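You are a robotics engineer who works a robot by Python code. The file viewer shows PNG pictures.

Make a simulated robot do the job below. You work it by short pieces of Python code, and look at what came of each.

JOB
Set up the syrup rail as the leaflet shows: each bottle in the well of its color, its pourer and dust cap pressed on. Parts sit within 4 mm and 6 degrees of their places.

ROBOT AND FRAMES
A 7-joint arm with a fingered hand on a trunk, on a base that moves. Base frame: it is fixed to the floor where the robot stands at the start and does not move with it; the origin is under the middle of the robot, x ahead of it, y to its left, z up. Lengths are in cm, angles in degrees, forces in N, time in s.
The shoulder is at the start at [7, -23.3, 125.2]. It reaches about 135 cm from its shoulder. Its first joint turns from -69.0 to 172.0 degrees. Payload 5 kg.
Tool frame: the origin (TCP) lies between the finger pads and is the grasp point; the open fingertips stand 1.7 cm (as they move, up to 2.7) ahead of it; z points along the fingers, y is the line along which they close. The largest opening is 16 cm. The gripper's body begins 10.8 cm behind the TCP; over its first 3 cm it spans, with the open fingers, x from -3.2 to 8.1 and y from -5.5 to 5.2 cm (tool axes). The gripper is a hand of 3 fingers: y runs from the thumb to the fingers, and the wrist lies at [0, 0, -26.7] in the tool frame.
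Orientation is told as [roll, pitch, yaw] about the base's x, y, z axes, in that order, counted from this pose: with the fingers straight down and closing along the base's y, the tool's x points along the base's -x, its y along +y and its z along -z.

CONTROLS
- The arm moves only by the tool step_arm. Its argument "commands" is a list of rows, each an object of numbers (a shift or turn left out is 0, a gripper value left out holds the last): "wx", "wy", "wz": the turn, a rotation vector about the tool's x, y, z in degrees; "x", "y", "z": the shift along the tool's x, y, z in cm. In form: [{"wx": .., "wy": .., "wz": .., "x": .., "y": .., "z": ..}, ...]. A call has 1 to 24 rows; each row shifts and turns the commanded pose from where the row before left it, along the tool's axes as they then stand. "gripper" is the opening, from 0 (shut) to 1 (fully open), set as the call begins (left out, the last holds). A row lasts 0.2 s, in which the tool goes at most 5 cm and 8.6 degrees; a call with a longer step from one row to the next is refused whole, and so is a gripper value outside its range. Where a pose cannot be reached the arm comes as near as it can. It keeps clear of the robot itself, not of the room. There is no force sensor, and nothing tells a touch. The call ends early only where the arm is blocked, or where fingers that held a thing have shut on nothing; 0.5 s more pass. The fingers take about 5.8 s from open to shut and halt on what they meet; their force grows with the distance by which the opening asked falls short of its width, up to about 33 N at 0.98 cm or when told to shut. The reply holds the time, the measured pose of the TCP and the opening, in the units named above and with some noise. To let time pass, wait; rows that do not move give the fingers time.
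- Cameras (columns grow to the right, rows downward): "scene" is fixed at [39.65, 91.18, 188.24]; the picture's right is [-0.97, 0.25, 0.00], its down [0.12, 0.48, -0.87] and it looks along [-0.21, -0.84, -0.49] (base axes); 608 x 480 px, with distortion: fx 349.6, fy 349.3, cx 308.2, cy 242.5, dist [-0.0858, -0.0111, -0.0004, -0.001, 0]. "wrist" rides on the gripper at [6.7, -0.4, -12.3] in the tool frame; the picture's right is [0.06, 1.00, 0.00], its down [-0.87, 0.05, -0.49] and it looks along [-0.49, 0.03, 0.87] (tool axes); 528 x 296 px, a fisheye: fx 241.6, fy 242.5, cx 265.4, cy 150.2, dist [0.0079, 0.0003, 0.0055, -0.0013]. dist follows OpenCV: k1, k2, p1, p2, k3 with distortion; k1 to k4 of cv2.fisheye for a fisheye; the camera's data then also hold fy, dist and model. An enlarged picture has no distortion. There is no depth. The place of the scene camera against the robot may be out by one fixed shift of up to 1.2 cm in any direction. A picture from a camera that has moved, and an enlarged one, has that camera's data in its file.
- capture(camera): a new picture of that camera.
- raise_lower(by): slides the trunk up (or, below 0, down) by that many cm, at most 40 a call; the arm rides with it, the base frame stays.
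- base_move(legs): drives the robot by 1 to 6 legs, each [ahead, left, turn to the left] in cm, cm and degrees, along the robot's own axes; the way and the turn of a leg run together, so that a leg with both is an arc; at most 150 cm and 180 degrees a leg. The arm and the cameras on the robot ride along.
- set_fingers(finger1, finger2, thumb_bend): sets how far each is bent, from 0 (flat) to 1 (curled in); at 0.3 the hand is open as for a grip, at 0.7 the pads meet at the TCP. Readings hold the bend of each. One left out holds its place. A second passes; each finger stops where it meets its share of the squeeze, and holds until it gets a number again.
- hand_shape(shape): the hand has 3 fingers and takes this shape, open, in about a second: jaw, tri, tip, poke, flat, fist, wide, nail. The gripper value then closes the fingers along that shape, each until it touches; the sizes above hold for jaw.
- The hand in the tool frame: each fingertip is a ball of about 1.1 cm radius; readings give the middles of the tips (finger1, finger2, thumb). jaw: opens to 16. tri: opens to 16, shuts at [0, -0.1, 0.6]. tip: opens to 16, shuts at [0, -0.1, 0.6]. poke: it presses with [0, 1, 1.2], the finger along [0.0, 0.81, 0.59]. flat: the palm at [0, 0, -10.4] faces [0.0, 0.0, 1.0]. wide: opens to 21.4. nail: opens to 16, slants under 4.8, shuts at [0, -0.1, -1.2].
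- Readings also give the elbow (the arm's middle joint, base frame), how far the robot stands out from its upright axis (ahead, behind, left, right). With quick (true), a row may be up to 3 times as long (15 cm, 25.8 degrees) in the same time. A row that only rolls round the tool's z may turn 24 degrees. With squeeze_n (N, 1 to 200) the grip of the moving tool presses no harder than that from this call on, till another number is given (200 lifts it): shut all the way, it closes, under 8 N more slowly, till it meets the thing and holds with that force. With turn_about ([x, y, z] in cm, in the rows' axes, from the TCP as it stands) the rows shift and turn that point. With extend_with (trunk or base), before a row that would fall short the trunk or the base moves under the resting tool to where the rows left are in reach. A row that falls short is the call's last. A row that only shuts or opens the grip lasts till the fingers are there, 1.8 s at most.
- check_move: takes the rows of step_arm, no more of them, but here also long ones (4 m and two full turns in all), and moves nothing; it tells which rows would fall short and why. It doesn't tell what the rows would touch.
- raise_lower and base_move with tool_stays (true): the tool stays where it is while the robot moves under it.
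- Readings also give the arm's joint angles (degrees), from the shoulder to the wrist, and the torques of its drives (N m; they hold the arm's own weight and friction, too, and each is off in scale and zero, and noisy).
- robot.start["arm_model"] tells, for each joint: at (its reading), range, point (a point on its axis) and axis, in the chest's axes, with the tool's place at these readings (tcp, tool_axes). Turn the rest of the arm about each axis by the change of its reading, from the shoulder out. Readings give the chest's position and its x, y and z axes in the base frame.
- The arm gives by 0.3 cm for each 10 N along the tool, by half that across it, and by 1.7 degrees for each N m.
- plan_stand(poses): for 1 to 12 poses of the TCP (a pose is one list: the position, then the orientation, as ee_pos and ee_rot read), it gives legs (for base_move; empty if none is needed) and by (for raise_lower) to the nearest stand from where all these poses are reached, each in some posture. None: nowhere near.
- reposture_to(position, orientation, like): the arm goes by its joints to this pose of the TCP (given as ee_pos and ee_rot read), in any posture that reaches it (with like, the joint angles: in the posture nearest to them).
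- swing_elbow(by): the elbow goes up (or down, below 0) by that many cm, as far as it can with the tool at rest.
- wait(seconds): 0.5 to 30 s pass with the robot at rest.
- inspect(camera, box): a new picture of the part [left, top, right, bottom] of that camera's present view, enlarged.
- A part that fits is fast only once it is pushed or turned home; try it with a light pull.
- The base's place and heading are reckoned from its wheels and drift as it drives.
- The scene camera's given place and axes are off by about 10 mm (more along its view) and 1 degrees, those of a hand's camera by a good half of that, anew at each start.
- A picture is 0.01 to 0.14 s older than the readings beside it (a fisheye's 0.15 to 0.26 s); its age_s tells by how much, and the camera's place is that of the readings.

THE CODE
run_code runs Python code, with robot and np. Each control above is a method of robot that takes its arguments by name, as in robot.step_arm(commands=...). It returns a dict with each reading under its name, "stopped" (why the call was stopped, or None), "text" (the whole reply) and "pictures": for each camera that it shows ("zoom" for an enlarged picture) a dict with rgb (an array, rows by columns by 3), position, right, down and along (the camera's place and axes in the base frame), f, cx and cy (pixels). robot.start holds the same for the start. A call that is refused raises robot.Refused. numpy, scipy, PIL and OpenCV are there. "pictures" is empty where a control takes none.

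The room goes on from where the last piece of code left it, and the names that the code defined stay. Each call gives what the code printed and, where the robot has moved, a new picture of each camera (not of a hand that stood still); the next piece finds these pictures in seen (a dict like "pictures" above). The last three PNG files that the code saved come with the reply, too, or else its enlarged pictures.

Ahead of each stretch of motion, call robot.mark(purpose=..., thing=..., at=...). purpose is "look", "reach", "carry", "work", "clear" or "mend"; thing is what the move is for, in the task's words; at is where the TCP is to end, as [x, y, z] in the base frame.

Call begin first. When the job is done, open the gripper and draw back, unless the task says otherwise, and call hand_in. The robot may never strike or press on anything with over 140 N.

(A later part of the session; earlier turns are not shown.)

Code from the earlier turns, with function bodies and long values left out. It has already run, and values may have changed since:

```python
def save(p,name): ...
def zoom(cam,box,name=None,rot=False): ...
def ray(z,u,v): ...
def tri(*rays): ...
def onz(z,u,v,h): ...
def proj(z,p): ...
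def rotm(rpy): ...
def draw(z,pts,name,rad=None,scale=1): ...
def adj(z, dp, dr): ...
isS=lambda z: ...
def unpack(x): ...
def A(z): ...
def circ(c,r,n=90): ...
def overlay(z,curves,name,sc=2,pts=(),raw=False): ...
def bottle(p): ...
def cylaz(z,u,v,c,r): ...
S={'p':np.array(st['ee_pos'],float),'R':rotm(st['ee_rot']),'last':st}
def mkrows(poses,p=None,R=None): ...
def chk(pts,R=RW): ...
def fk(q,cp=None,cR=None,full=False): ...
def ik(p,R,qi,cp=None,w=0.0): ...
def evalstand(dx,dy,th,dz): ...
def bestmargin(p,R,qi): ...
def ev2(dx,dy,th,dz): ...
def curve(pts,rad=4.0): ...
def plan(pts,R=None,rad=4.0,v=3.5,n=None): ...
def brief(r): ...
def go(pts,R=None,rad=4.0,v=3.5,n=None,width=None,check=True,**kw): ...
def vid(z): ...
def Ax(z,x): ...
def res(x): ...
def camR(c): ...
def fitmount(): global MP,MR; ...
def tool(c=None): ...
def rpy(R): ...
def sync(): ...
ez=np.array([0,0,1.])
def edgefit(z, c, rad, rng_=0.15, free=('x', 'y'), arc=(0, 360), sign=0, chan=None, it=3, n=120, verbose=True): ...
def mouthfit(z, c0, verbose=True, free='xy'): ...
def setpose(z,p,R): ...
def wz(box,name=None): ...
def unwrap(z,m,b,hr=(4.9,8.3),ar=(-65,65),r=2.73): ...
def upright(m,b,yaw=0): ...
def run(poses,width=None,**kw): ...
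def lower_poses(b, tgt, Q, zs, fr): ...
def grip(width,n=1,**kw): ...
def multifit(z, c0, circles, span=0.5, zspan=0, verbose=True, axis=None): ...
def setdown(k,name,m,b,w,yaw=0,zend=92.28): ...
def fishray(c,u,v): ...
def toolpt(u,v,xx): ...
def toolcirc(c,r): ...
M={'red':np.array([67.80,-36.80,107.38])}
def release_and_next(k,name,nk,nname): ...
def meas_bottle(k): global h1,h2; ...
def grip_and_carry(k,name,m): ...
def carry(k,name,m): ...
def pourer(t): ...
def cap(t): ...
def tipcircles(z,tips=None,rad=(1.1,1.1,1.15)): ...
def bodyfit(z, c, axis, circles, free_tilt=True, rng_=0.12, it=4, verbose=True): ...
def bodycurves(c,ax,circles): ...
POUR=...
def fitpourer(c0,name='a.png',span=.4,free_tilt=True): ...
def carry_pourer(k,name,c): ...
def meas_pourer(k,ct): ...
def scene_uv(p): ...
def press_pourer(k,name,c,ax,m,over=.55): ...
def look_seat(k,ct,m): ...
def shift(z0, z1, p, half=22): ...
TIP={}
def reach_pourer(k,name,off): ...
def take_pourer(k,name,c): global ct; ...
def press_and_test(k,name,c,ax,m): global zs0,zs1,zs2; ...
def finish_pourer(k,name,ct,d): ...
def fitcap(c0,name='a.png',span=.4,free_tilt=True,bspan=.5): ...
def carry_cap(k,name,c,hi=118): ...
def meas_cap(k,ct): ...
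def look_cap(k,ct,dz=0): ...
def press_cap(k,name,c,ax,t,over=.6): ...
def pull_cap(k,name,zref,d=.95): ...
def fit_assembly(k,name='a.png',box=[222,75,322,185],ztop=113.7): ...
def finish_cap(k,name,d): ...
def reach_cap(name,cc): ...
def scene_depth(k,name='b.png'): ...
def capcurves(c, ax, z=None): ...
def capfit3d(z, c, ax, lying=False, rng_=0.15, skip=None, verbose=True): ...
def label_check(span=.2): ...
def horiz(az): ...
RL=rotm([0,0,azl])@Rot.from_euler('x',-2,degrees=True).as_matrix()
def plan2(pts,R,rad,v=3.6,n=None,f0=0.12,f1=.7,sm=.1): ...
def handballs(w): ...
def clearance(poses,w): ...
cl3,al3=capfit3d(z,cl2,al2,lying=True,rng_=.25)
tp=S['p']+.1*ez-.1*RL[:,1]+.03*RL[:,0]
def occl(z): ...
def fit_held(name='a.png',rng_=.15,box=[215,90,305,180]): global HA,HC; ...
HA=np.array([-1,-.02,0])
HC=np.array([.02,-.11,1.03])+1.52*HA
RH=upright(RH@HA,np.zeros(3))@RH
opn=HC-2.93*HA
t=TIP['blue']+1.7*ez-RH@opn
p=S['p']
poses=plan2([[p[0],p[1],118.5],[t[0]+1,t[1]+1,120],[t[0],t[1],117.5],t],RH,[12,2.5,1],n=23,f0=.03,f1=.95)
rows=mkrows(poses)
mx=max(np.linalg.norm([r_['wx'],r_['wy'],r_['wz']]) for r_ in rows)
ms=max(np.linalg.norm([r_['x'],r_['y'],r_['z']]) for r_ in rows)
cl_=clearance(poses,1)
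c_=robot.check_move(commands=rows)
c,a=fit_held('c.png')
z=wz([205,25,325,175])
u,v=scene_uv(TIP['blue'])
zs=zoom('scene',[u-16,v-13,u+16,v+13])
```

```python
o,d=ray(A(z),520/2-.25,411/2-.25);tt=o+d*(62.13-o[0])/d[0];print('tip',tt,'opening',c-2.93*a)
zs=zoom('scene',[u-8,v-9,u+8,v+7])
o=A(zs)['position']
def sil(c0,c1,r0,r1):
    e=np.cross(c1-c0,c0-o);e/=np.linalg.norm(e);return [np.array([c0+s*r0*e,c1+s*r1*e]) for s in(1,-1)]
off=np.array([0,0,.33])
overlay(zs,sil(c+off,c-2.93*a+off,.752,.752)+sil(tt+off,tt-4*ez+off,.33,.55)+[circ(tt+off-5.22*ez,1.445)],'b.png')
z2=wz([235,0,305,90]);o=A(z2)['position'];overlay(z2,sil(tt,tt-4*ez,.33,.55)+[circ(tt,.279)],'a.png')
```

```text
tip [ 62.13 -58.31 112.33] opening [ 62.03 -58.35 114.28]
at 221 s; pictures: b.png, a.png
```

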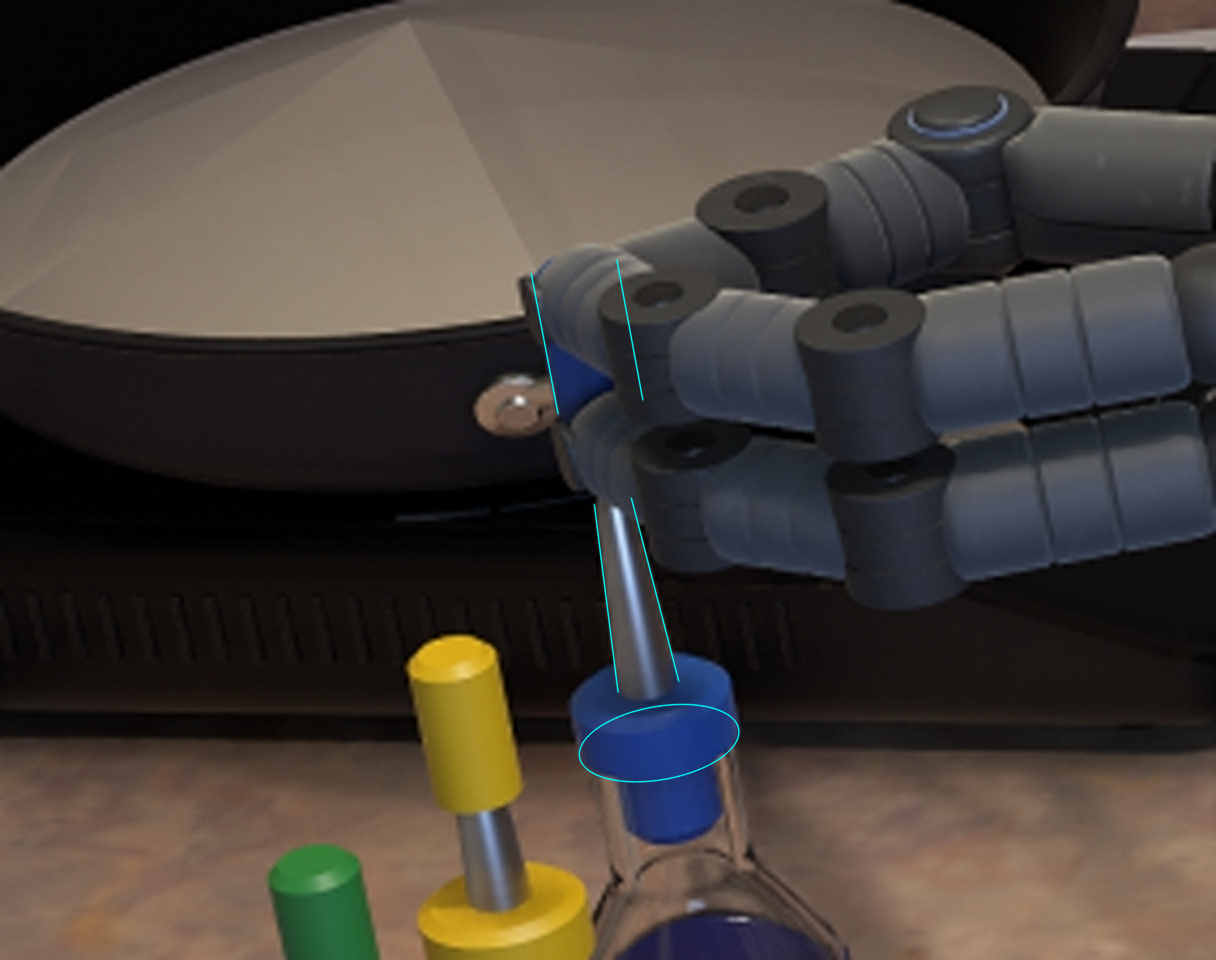

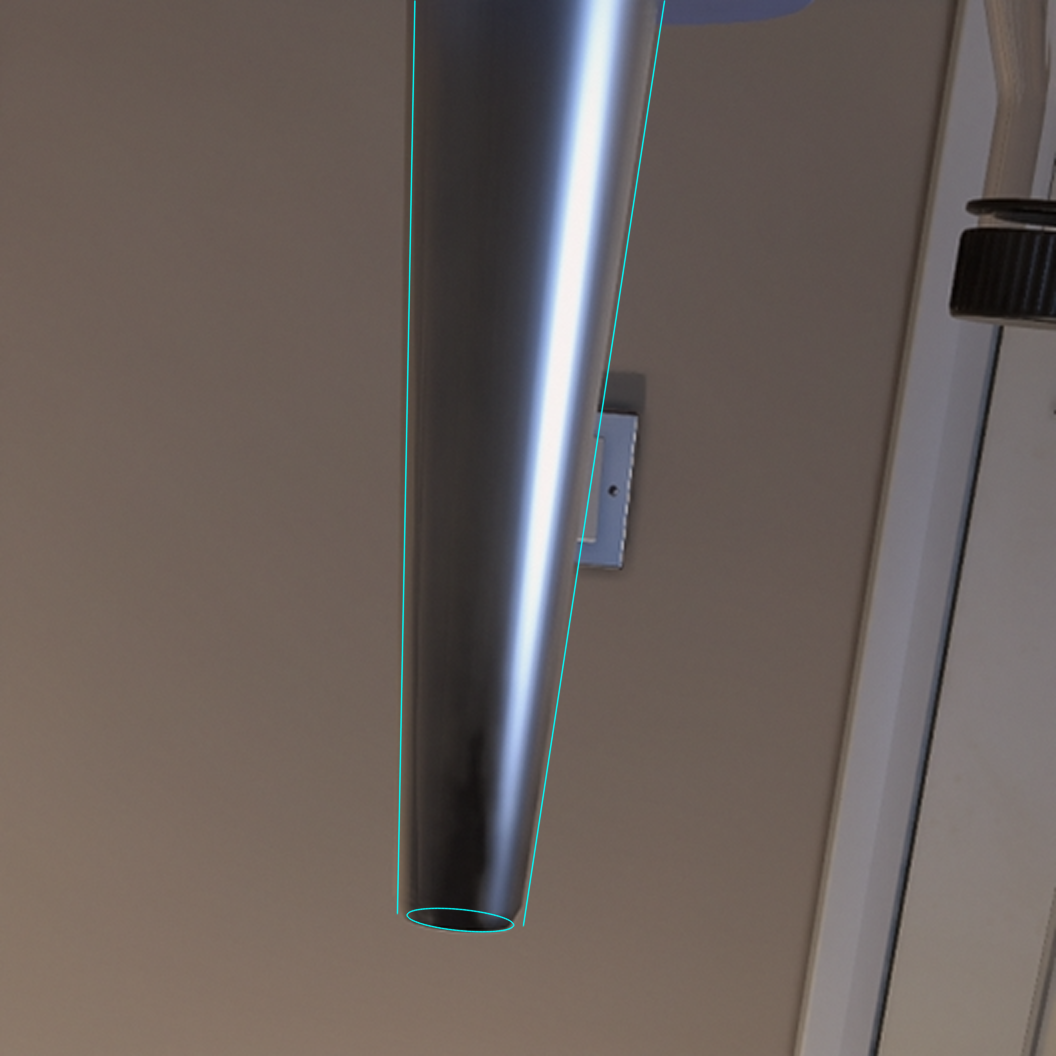

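```python
b=c-2.93*a;z0=tt[2]
u,v=scene_uv(M['blue']-1*ez);zs0=zoom('scene',[u-22,v-18,u+22,v+18])
poses=lower_poses(b,tt,np.eye(3),[b[2]-.2,b[2]-.65,z0+.7,z0+.2,z0-.25,z0-.75,z0-1.2,z0-1.5],[.35,.75,1])
robot.mark(purpose='work',thing='blue dust cap',at=(poses[-1][0]-.9*ez).tolist())
run(poses)
c,a=fit_held('c.png')
z=wz([205,0,335,175]);overlay(z,capcurves(c,a)+bodycurves(tt-5.22*ez,ez,POUR),'a.png')
zs1=zoom('scene',[u-22,v-18,u+22,v+18],'b.png')
```

```text
t 223.1 stop None pos [60.98, -57.99, 112.39] cmd [ 61.09 -58.05 112.25] rot [-50.0, -88.0, 44.2] w 0.87 
  tips [[1.53, 1.37, 0.56], [-1.48, 1.15, 0.56], [-0.05, -1.56, 0.52]] bend [0.69, 0.69, 0.67] 
  q [103.2, 82.9, -126.1, 135.7, 27.6, -36.4, -19.8] tq [23.71, -8.01, 16.3, 5.9, 3.33, 0.74, 0.21] chest 125.02
   joints allow a turn about the tool's z of [190.0, -150.0]
cap [ 62.17 -58.33 113.75] axis [0.02 0.01 1.  ] az 18.0 n 93 / 185 med 0.29
   mid in tool [-0.01 -0.18  1.08] axis [-1.   -0.02 -0.  ]
at 223 s; pictures: scene, wrist, c.png, a.png, b.png
```

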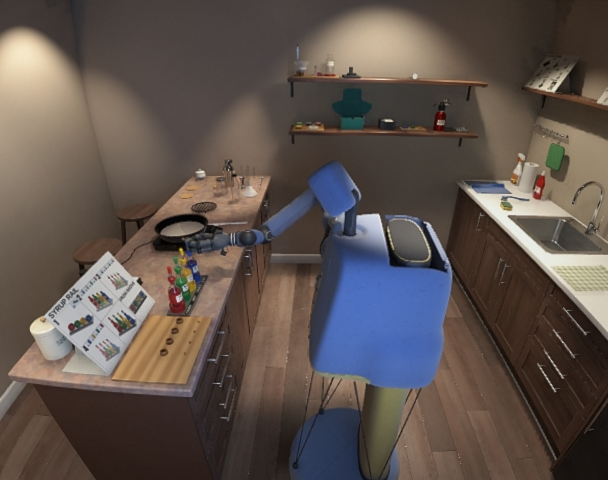

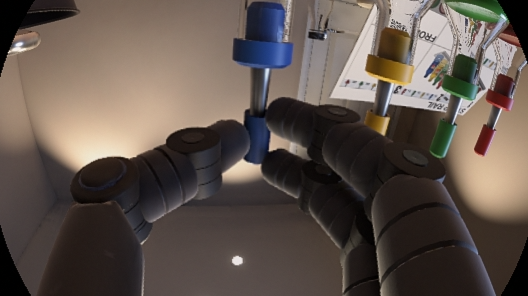

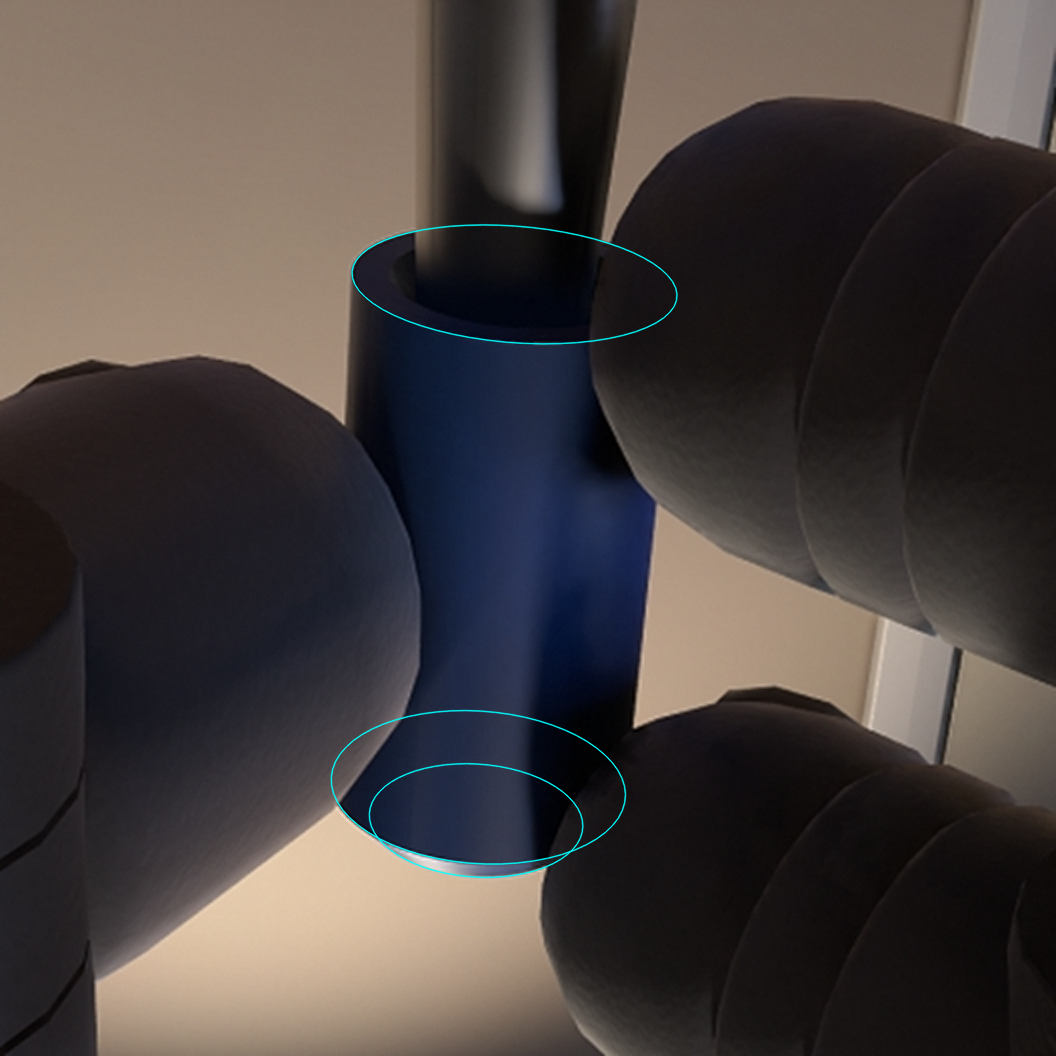

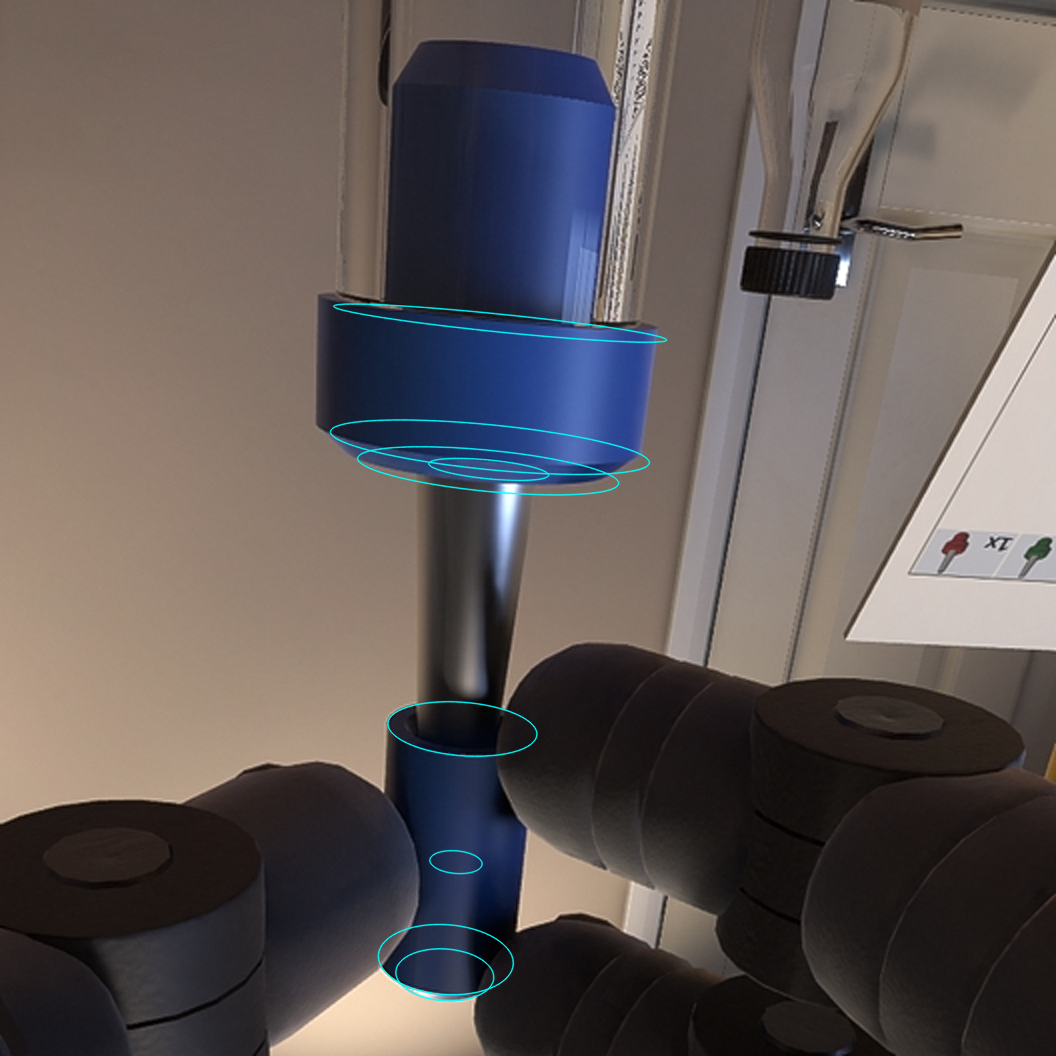

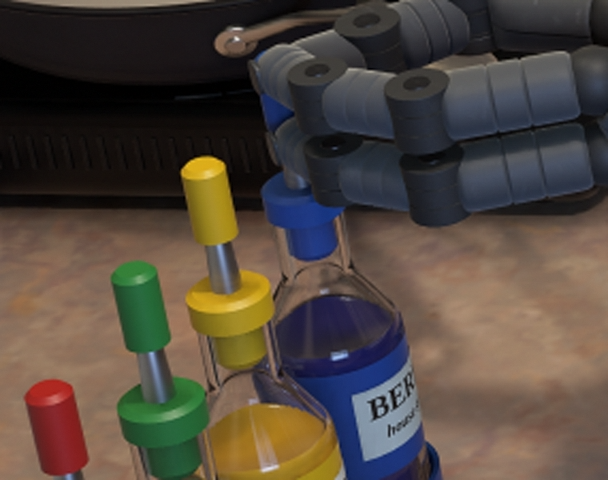

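```python
def side_depth(name='a.png'):
    z=wz([205,0,335,175]);c,a=capfit3d(z,S['p']+S['R']@HC,S['R']@HA,rng_=.2,skip=occl(z))
    im=z['rgb'].astype(int);za=A(z);pc=np.r_[c[:2],c[2]-6.33]
    PV=[(1.445,0,95,255),(1.445,1.01,95,255),(1.195,1.22,110,240)]
    pc=multifit(z,pc,PV,span=.12,verbose=False)
    best=None
    for dz in(-.2,-.1,0,.1):
        q,_=bodyfit(z,pc+dz*ez,ez,PV,free_tilt=False,rng_=.1,verbose=False)
        o=za['position'];q=o+(q-o)*(c[0]-o[0])/(q[0]-o[0]);print('  collar',q,'cap top over collar top %.2f'%(c[2]-q[2]-1.22))
    overlay(z,capcurves(c,a)+bodycurves(q,ez,PV),name)
p=S['p'].copy()
run([(p-d*ez,RH) for d in(0.02,.08,.25,.5,.75,.92,.92)],width=.3,squeeze_n=28)
c,a=fit_held('c.png',rng_=.3);side_depth()
zs1=zoom('scene',[u-22,v-18,u+22,v+18],'b.png')
```

```text
t 224.6 stop None pos [60.87, -57.92, 111.44] cmd [ 61.09 -58.05 111.33] rot [-49.5, -88.0, 43.7] w 0.01 
  tips [[1.52, 0.55, 0.47], [-1.5, 0.48, 0.6], [0.03, -0.83, 0.4]] bend [0.72, 0.72, 0.7] 
  q [101.9, 82.6, -126.4, 135.5, 29.6, -36.1, -21.0] tq [24.03, -6.84, 15.79, 5.23, 3.25, 0.56, 0.14] chest 125.02
   joints allow a turn about the tool's z of [190.0, -150.0]
cap [ 64.32 -58.66 113.66] axis [-0.   -0.01  1.  ] az -108.4 n 25 / 185 med 0.49
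   mid in tool [-0.88 -0.26  3.26] axis [-1.   -0.04 -0.03]
cap [ 51.45 -56.38 109.05] axis [-0.11  0.07  0.99] az 146.2 n 67 / 131 med 1.09
  collar [ 51.45 -56.22 102.72] cap top over collar top 5.11
  collar [  51.45 -119.51  567.98] cap top over collar top -460.15
  collar [ 51.45 -57.14 110.48] cap top over collar top -2.65
  collar [ 51.45 -57.65 106.34] cap top over collar top 1.49
at 225 s; pictures: scene, wrist, c.png, a.png, b.png
```

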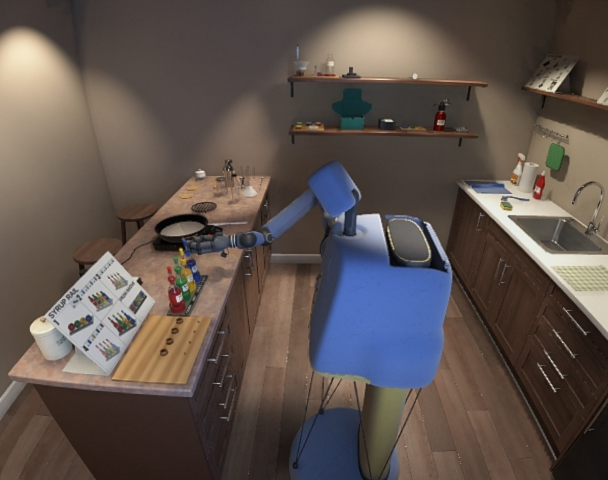

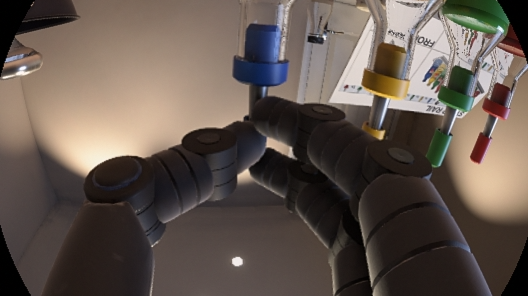

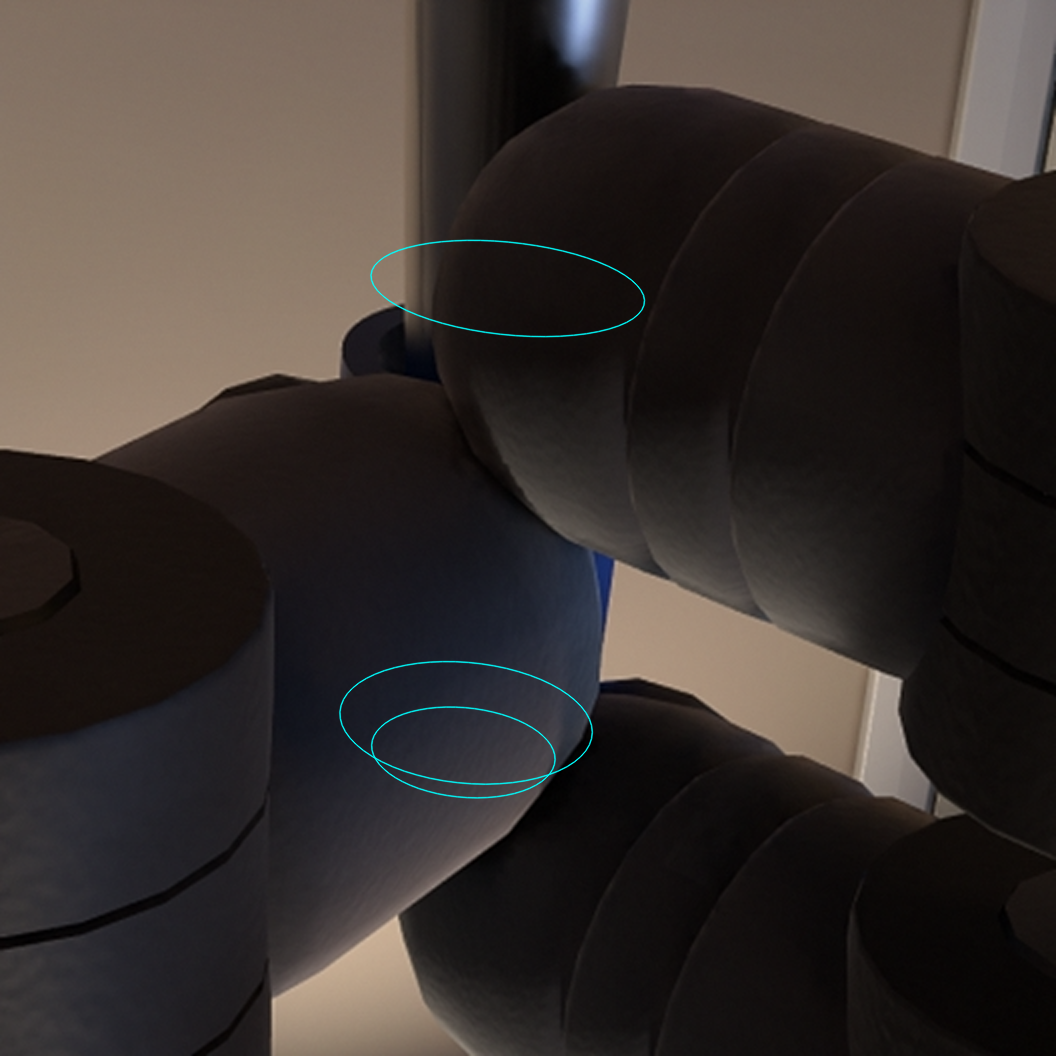

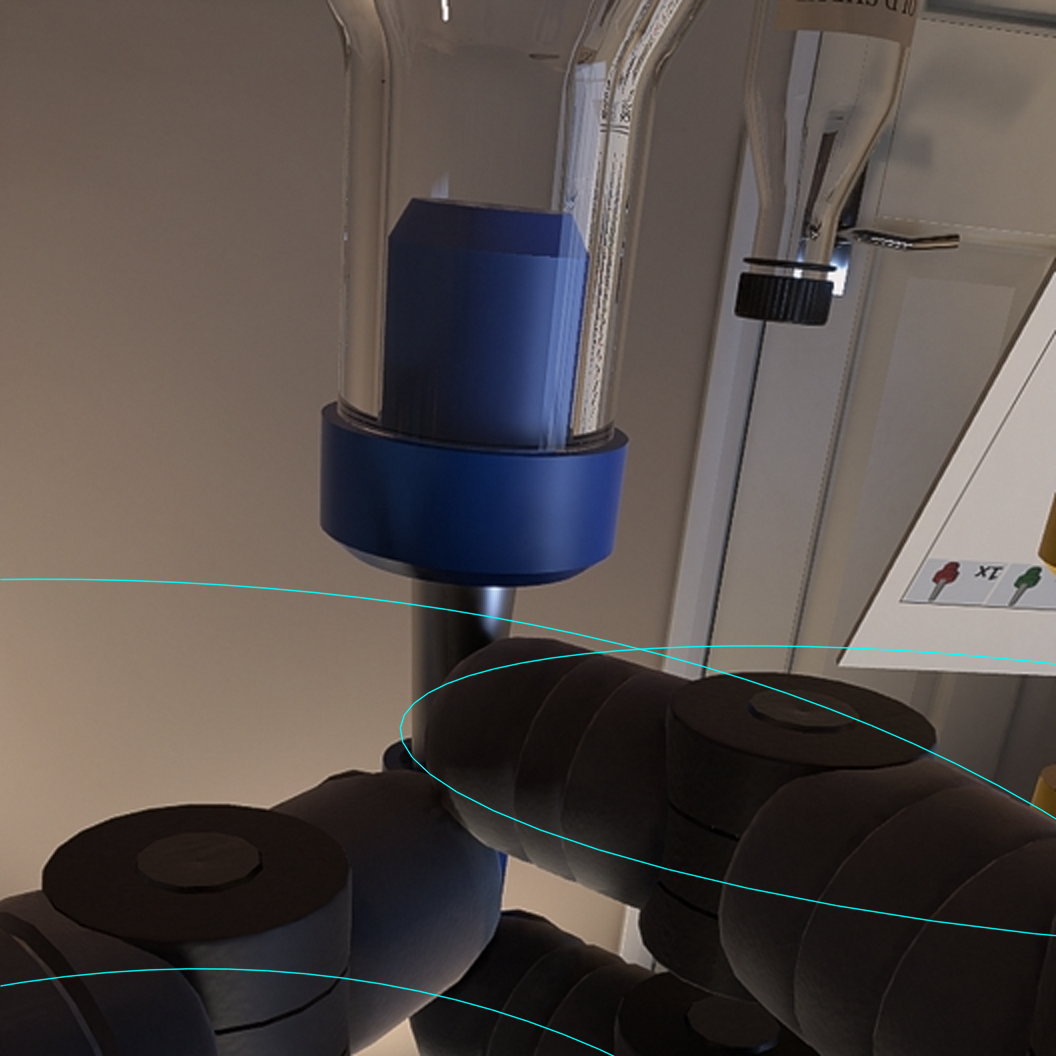

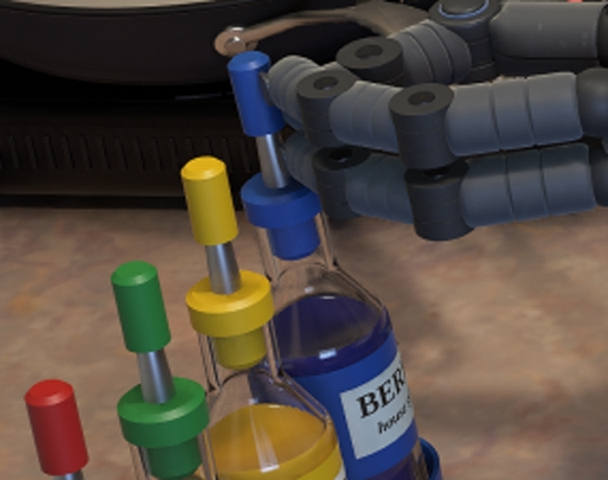

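```python
tp=np.array([61.09,-58.05,112.05])+.5*RH[:,2]-.12*RH[:,1]
robot.mark(purpose='mend',thing='blue dust cap (grip it at its middle)',at=tp.tolist())
p=S['p'].copy()
run([(p,RH)]*3+[(p+(tp-p)*f,RH) for f in(.15,.5,.85,1,1)],width=2.8,squeeze_n=200)
HA=np.array([-1,-.02,-.025]);HC=np.array([0,-.05,.56])+1.52*HA
c,a=fit_held('c.png',rng_=.3)
def side_depth(name='a.png'):
    z=wz([205,0,335,175]);c,a=capfit3d(z,S['p']+S['R']@HC,S['R']@HA,rng_=.12,skip=occl(z));o=A(z)['position']
    PV=[(1.445,0,95,255),(1.445,1.01,95,255),(1.195,1.22,110,240)]
    for dz in(-.1,0,.1):
        q,_=bodyfit(z,c-(6.37+dz)*ez,ez,PV,free_tilt=False,rng_=.15,verbose=False)
        q2=o+(q-o)*(c[0]-o[0])/(q[0]-o[0]);print('  collar',q,'opening over collar top %.2f'%((c-2.93*a)[2]-q2[2]-1.22))
    overlay(z,capcurves(c,a)+bodycurves(q,ez,PV),name)
side_depth();scene_depth('blue')
```

```text
t 227.0 stop None pos [61.51, -58.1, 112.1] cmd [ 61.57 -58.22 112.04] rot [-49.3, -88.2, 43.5] w 2.7 
  tips [[1.51, 2.34, 0.72], [-1.47, 2.42, 0.61], [0.02, -2.61, 0.49]] bend [0.63, 0.63, 0.63] 
  q [102.5, 82.4, -125.6, 135.1, 27.9, -36.3, -19.6] tq [24.42, -6.39, 16.6, 5.1, 3.45, 0.6, 0.17] chest 125.02
   joints allow a turn about the tool's z of [190.0, -150.0]
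cap [ 62.09 -58.43 113.63] axis [0.01 0.   1.  ] az 12.5 n 176 / 185 med 0.18
   mid in tool [-0.08 -0.16  0.52] axis [-1.   -0.02 -0.02]
cap [ 62.11 -58.43 113.64] axis [0. 0. 1.] az 33.9 n 166 / 185 med 0.16
  collar [ 62.2  -58.41 107.34] opening over collar top 2.16
  collar [ 62.09 -58.48 107.16] opening over collar top 2.32
  collar [ 62.09 -58.48 107.16] opening over collar top 2.32
scene: collar [ 62.21 -58.49 107.36] cap top over collar top [-0.04 -0.    5.25]
at 227 s; pictures: scene, wrist, c.png, a.png, b.png
```

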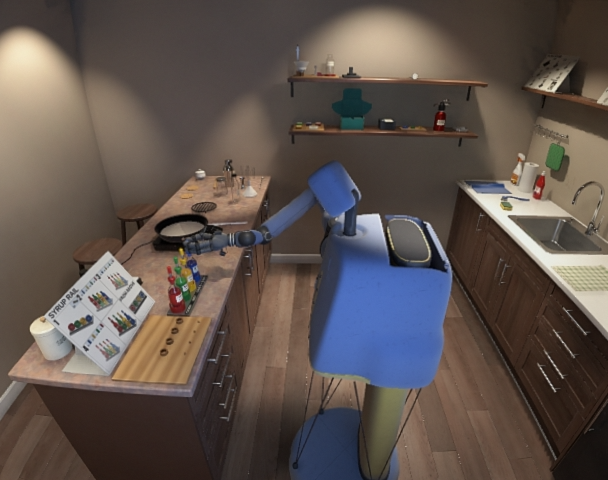

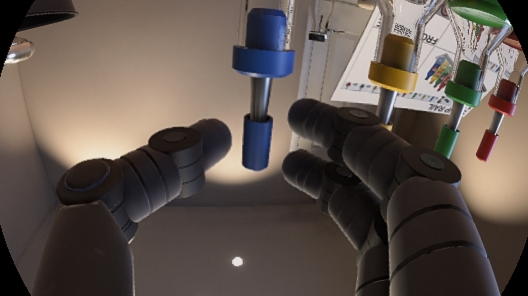

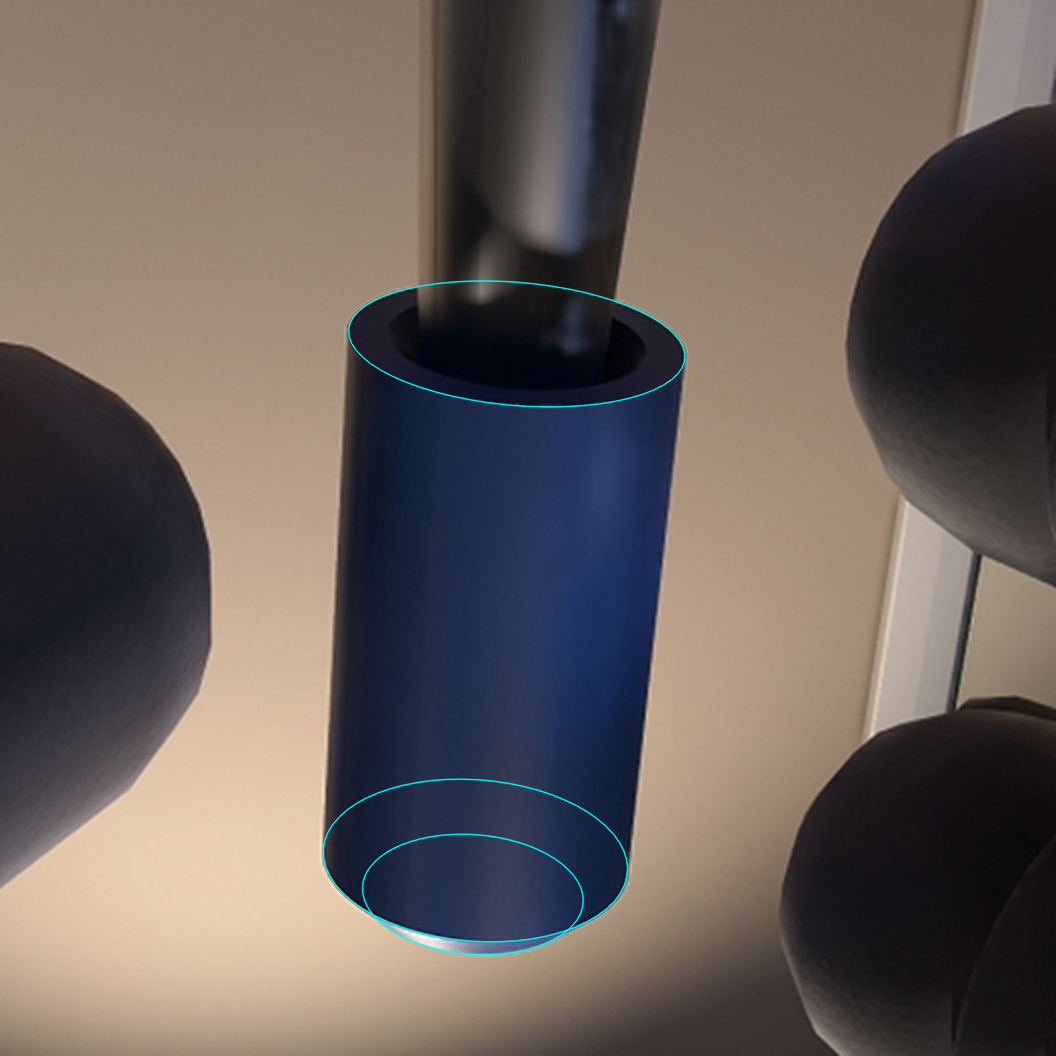

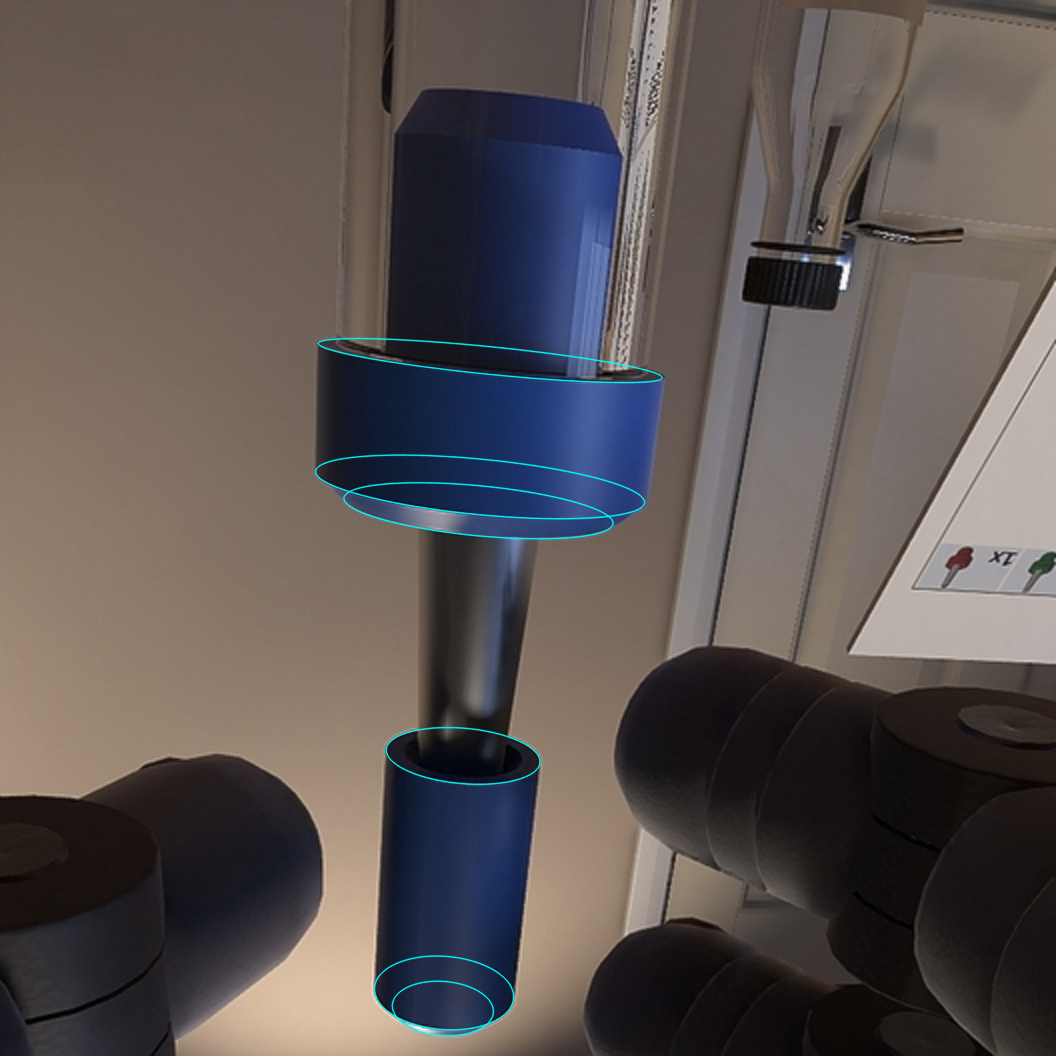

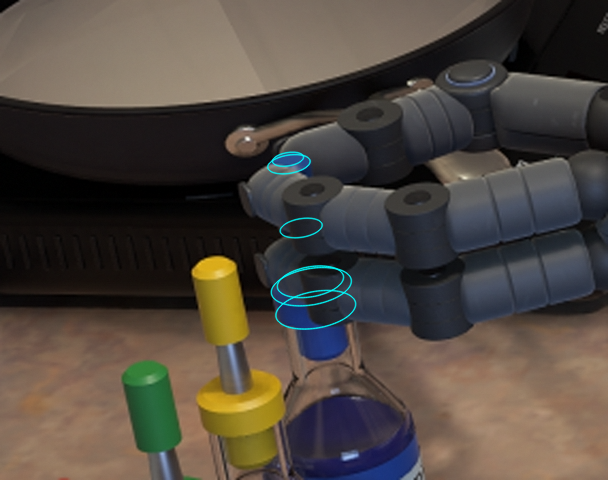

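```python
tp=S['p']+.18*ez+.1*RH[:,2]-.08*RH[:,1]
robot.mark(purpose='work',thing='blue dust cap',at=(tp-.6*ez).tolist())
p=S['p'].copy();cw_,aw_=c.copy(),a.copy()
run([((p+tp)/2,RH)]+[(tp,RH)]*6,width=.3,squeeze_n=30)
HC,HA=RH.T@(cw_-tp),RH.T@aw_
c,a=fit_held('c.png',rng_=.2)
```

```text
t 228.5 stop None pos [61.52, -58.3, 112.4] cmd [ 61.67 -58.31 112.22] rot [-49.7, -88.2, 43.9] w 1.04 
  tips [[1.5, 1.42, 0.65], [-1.45, 1.5, 0.61], [-0.06, -1.45, 0.42]] bend [0.69, 0.68, 0.67] 
  q [102.7, 82.4, -125.4, 135.0, 27.5, -36.3, -19.3] tq [23.32, -7.25, 14.39, 4.82, 2.92, 0.46, 0.28] chest 125.02
   joints allow a turn about the tool's z of [190.0, -150.0]
cap [ 62.02 -58.21 113.55] axis [0.03 0.11 0.99] az 72.9 n 98 / 185 med 0.35
   mid in tool [ 0.18 -0.04  0.31] axis [-1.    0.09 -0.  ]
at 229 s; pictures: scene, wrist, c.png
```

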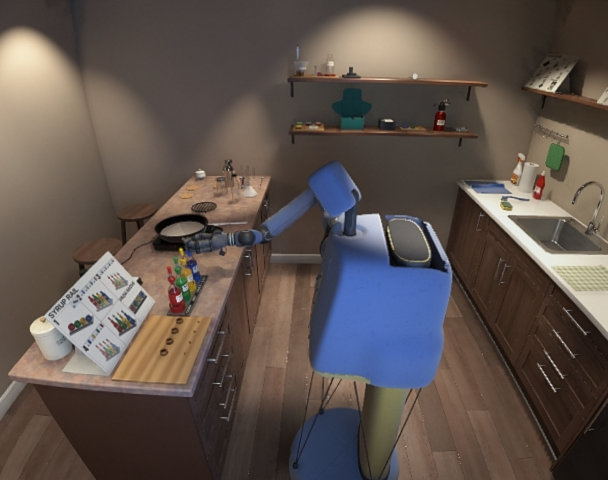

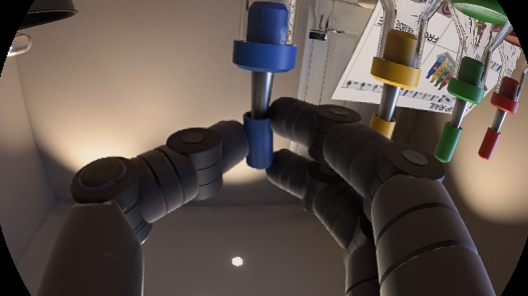

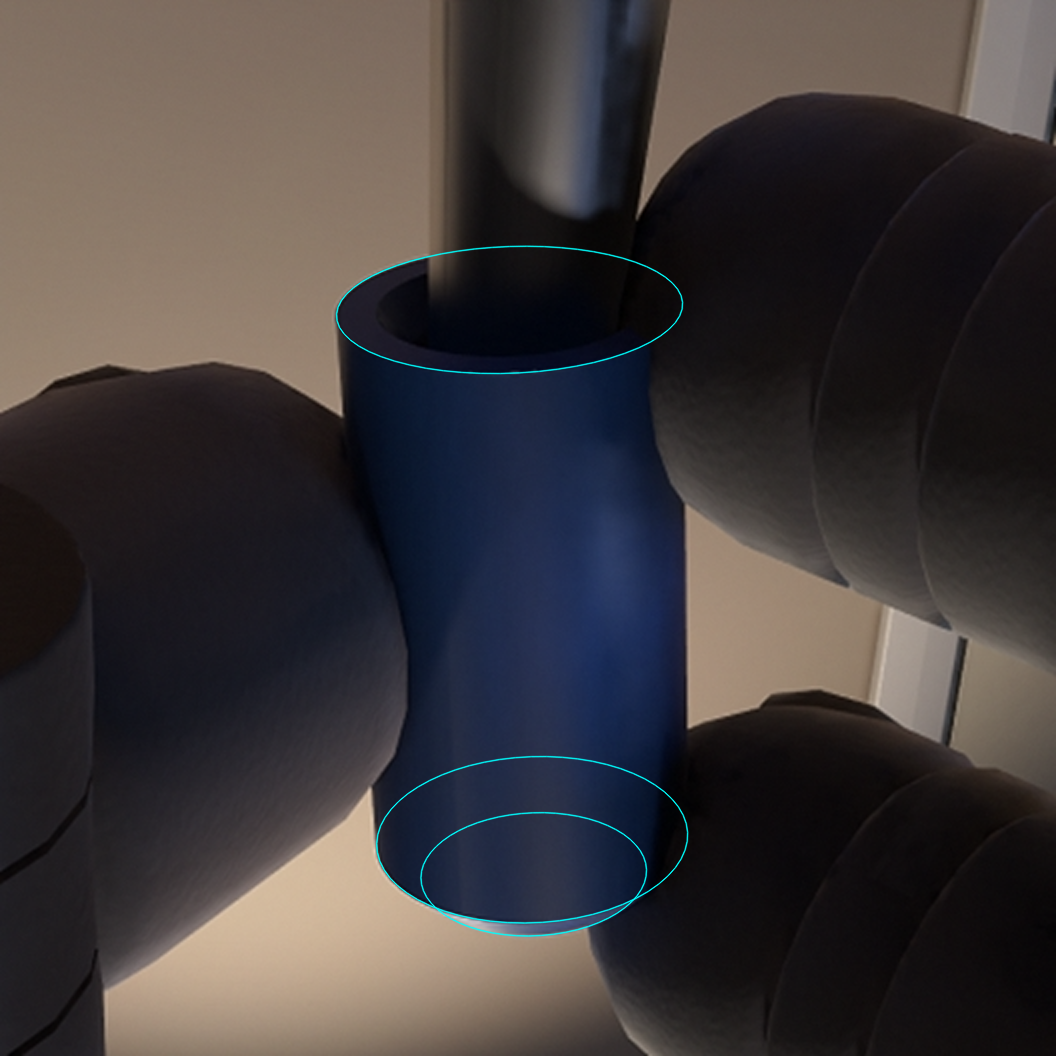

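```python
b=c-1.9*a;print(b)
poses=lower_poses(b,np.array([62.07,-58.45,0]),upright(c,b),[b[2]-d for d in(0,0,.02,.1,.3,.5,.65,.65)],[.25,.7,1])
print(clearance(poses[-1:],1))
run(poses)
c,a=fit_held('c.png',rng_=.25);side_depth()
zs1=zoom('scene',[u-22,v-18,u+22,v+18],'b.png')
```

```text
[ 61.96 -58.43 111.66]
[-0.1]
t 230.2 stop None pos [61.59, -58.21, 111.95] cmd [ 61.76 -58.4  111.57] rot [93.9, -84.8, -99.5] w 1.05 
  tips [[1.54, 1.3, 0.6], [-1.45, 1.5, 0.61], [-0.06, -1.45, 0.42]] bend [0.69, 0.68, 0.67] 
  q [100.4, 81.7, -125.3, 134.4, 31.5, -35.1, -15.1] tq [14.06, -6.49, 6.63, 4.03, -0.9, -0.19, 0.15] chest 125.02
   joints allow a turn about the tool's z of [180.0, -150.0]
cap [ 62.03 -58.41 112.88] axis [0.01 0.02 1.  ] az 66.9 n 71 / 185 med 0.47
   mid in tool [ 0.21 -0.03  0.26] axis [-0.99  0.11  0.01]
cap [ 62.08 -58.42 112.96] axis [0.01 0.02 1.  ] az 55.6 n 80 / 185 med 0.17
  collar [ 62.07 -58.53 106.63] opening over collar top 2.18
  collar [ 62.07 -58.53 106.63] opening over collar top 2.18
  collar [ 62.07 -58.53 106.63] opening over collar top 2.18
at 230 s; pictures: scene, wrist, c.png, a.png, b.png
```

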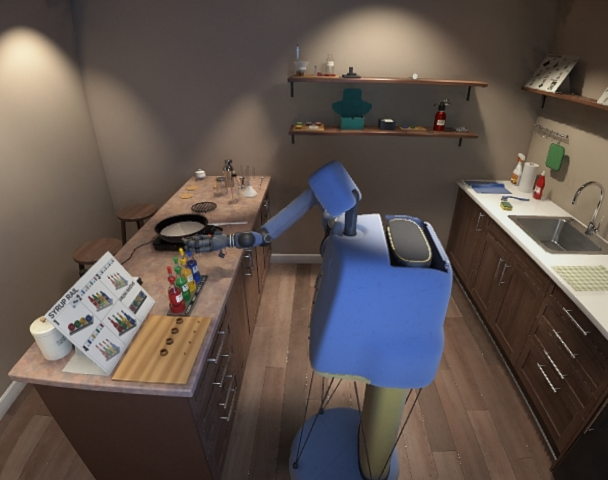

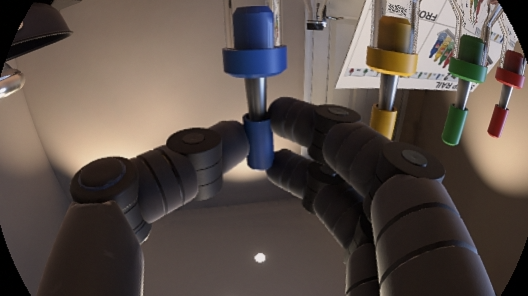

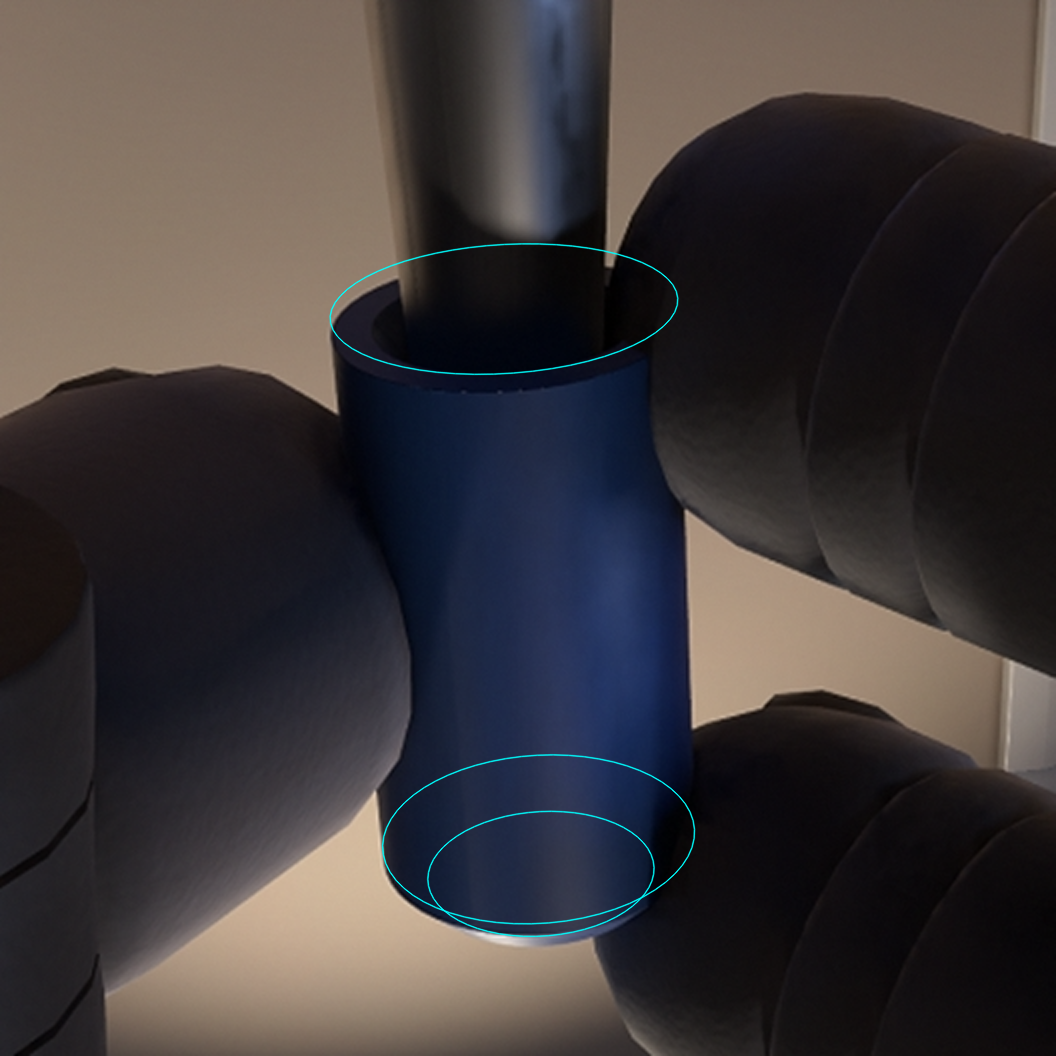

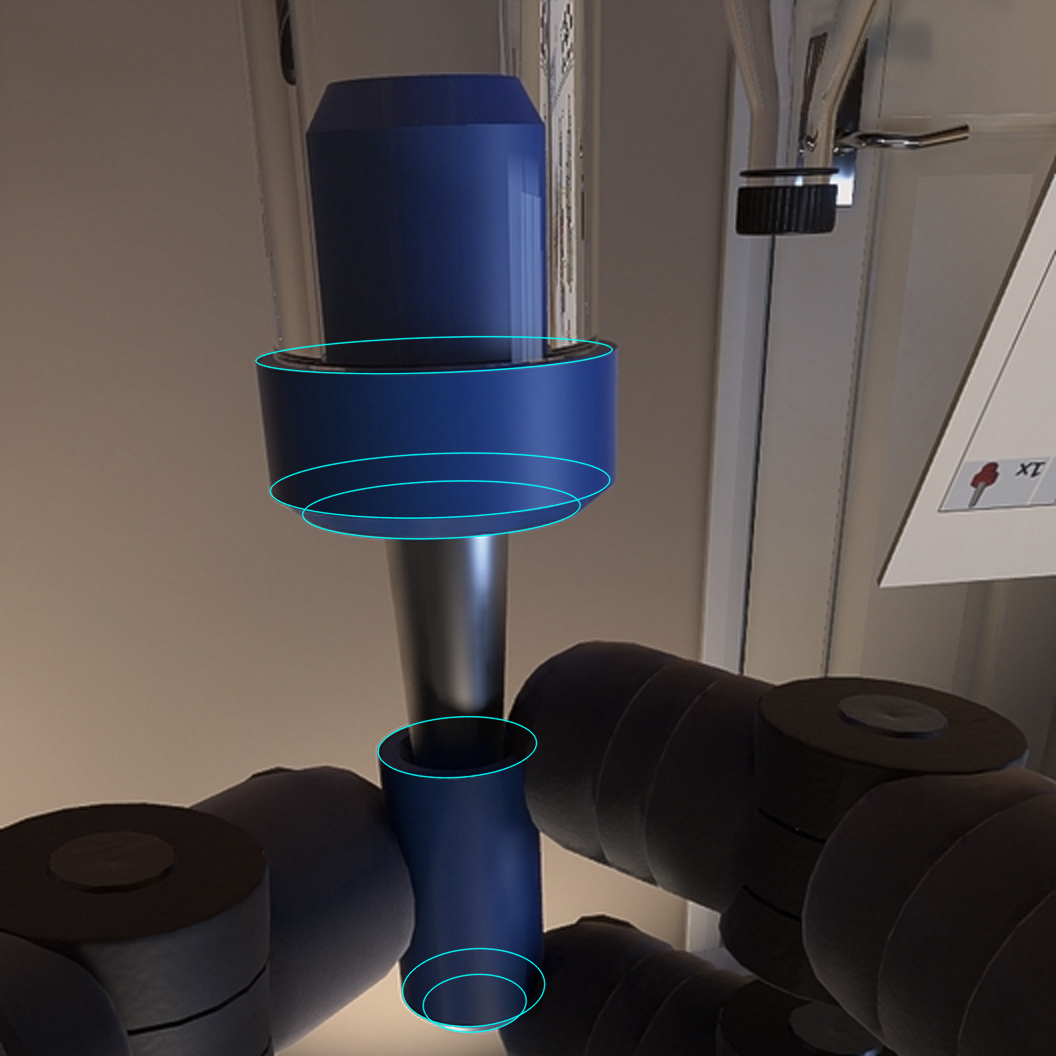

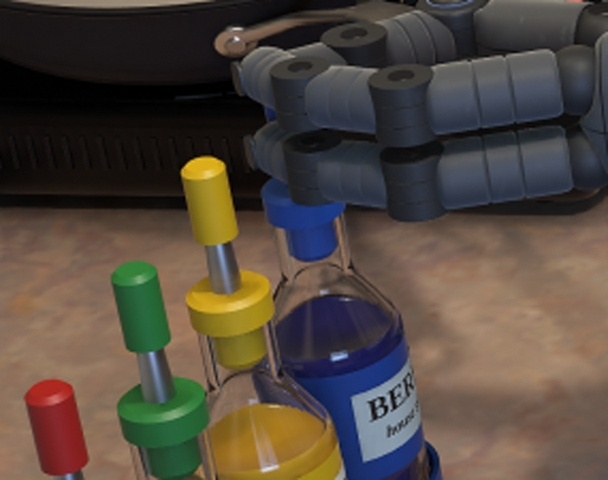

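```python
robot.mark(purpose='work',thing='blue dust cap (light pull)',at=(S['p']+.95*ez).tolist())
p=S['p'].copy();run([(p+d*ez,S['R']) for d in(.15,.5,.82,.95,.95)])
side_depth();zs2=zoom('scene',[u-22,v-18,u+22,v+18],'b.png')
print('label rise',shift(zs1,zs2,M['blue']-8*ez+2.7*np.array([-.8,.6,0]),16))
```

```text
t 231.4 stop None pos [61.61, -58.45, 112.44] cmd [ 61.76 -58.4  112.52] rot [88.6, -84.9, -94.2] w 1.05 
  tips [[1.43, 1.4, 0.61], [-1.45, 1.5, 0.61], [-0.06, -1.45, 0.42]] bend [0.69, 0.68, 0.67] 
  q [101.1, 82.2, -124.5, 134.7, 29.5, -35.6, -14.0] tq [28.28, -6.35, 18.99, 5.57, 4.82, 1.01, 0.04] chest 124.94
   joints allow a turn about the tool's z of [180.0, -160.0]
cap [ 62.07 -58.39 113.83] axis [0.   0.02 1.  ] az 87.4 n 88 / 185 med 0.17
  collar [ 62.02 -58.51 107.46] opening over collar top 2.22
  collar [ 62.03 -58.51 107.46] opening over collar top 2.22
  collar [ 62.03 -58.51 107.46] opening over collar top 2.22
label rise (np.float64(0.26), 0.99)
at 231 s; pictures: scene, wrist, a.png, b.png
```

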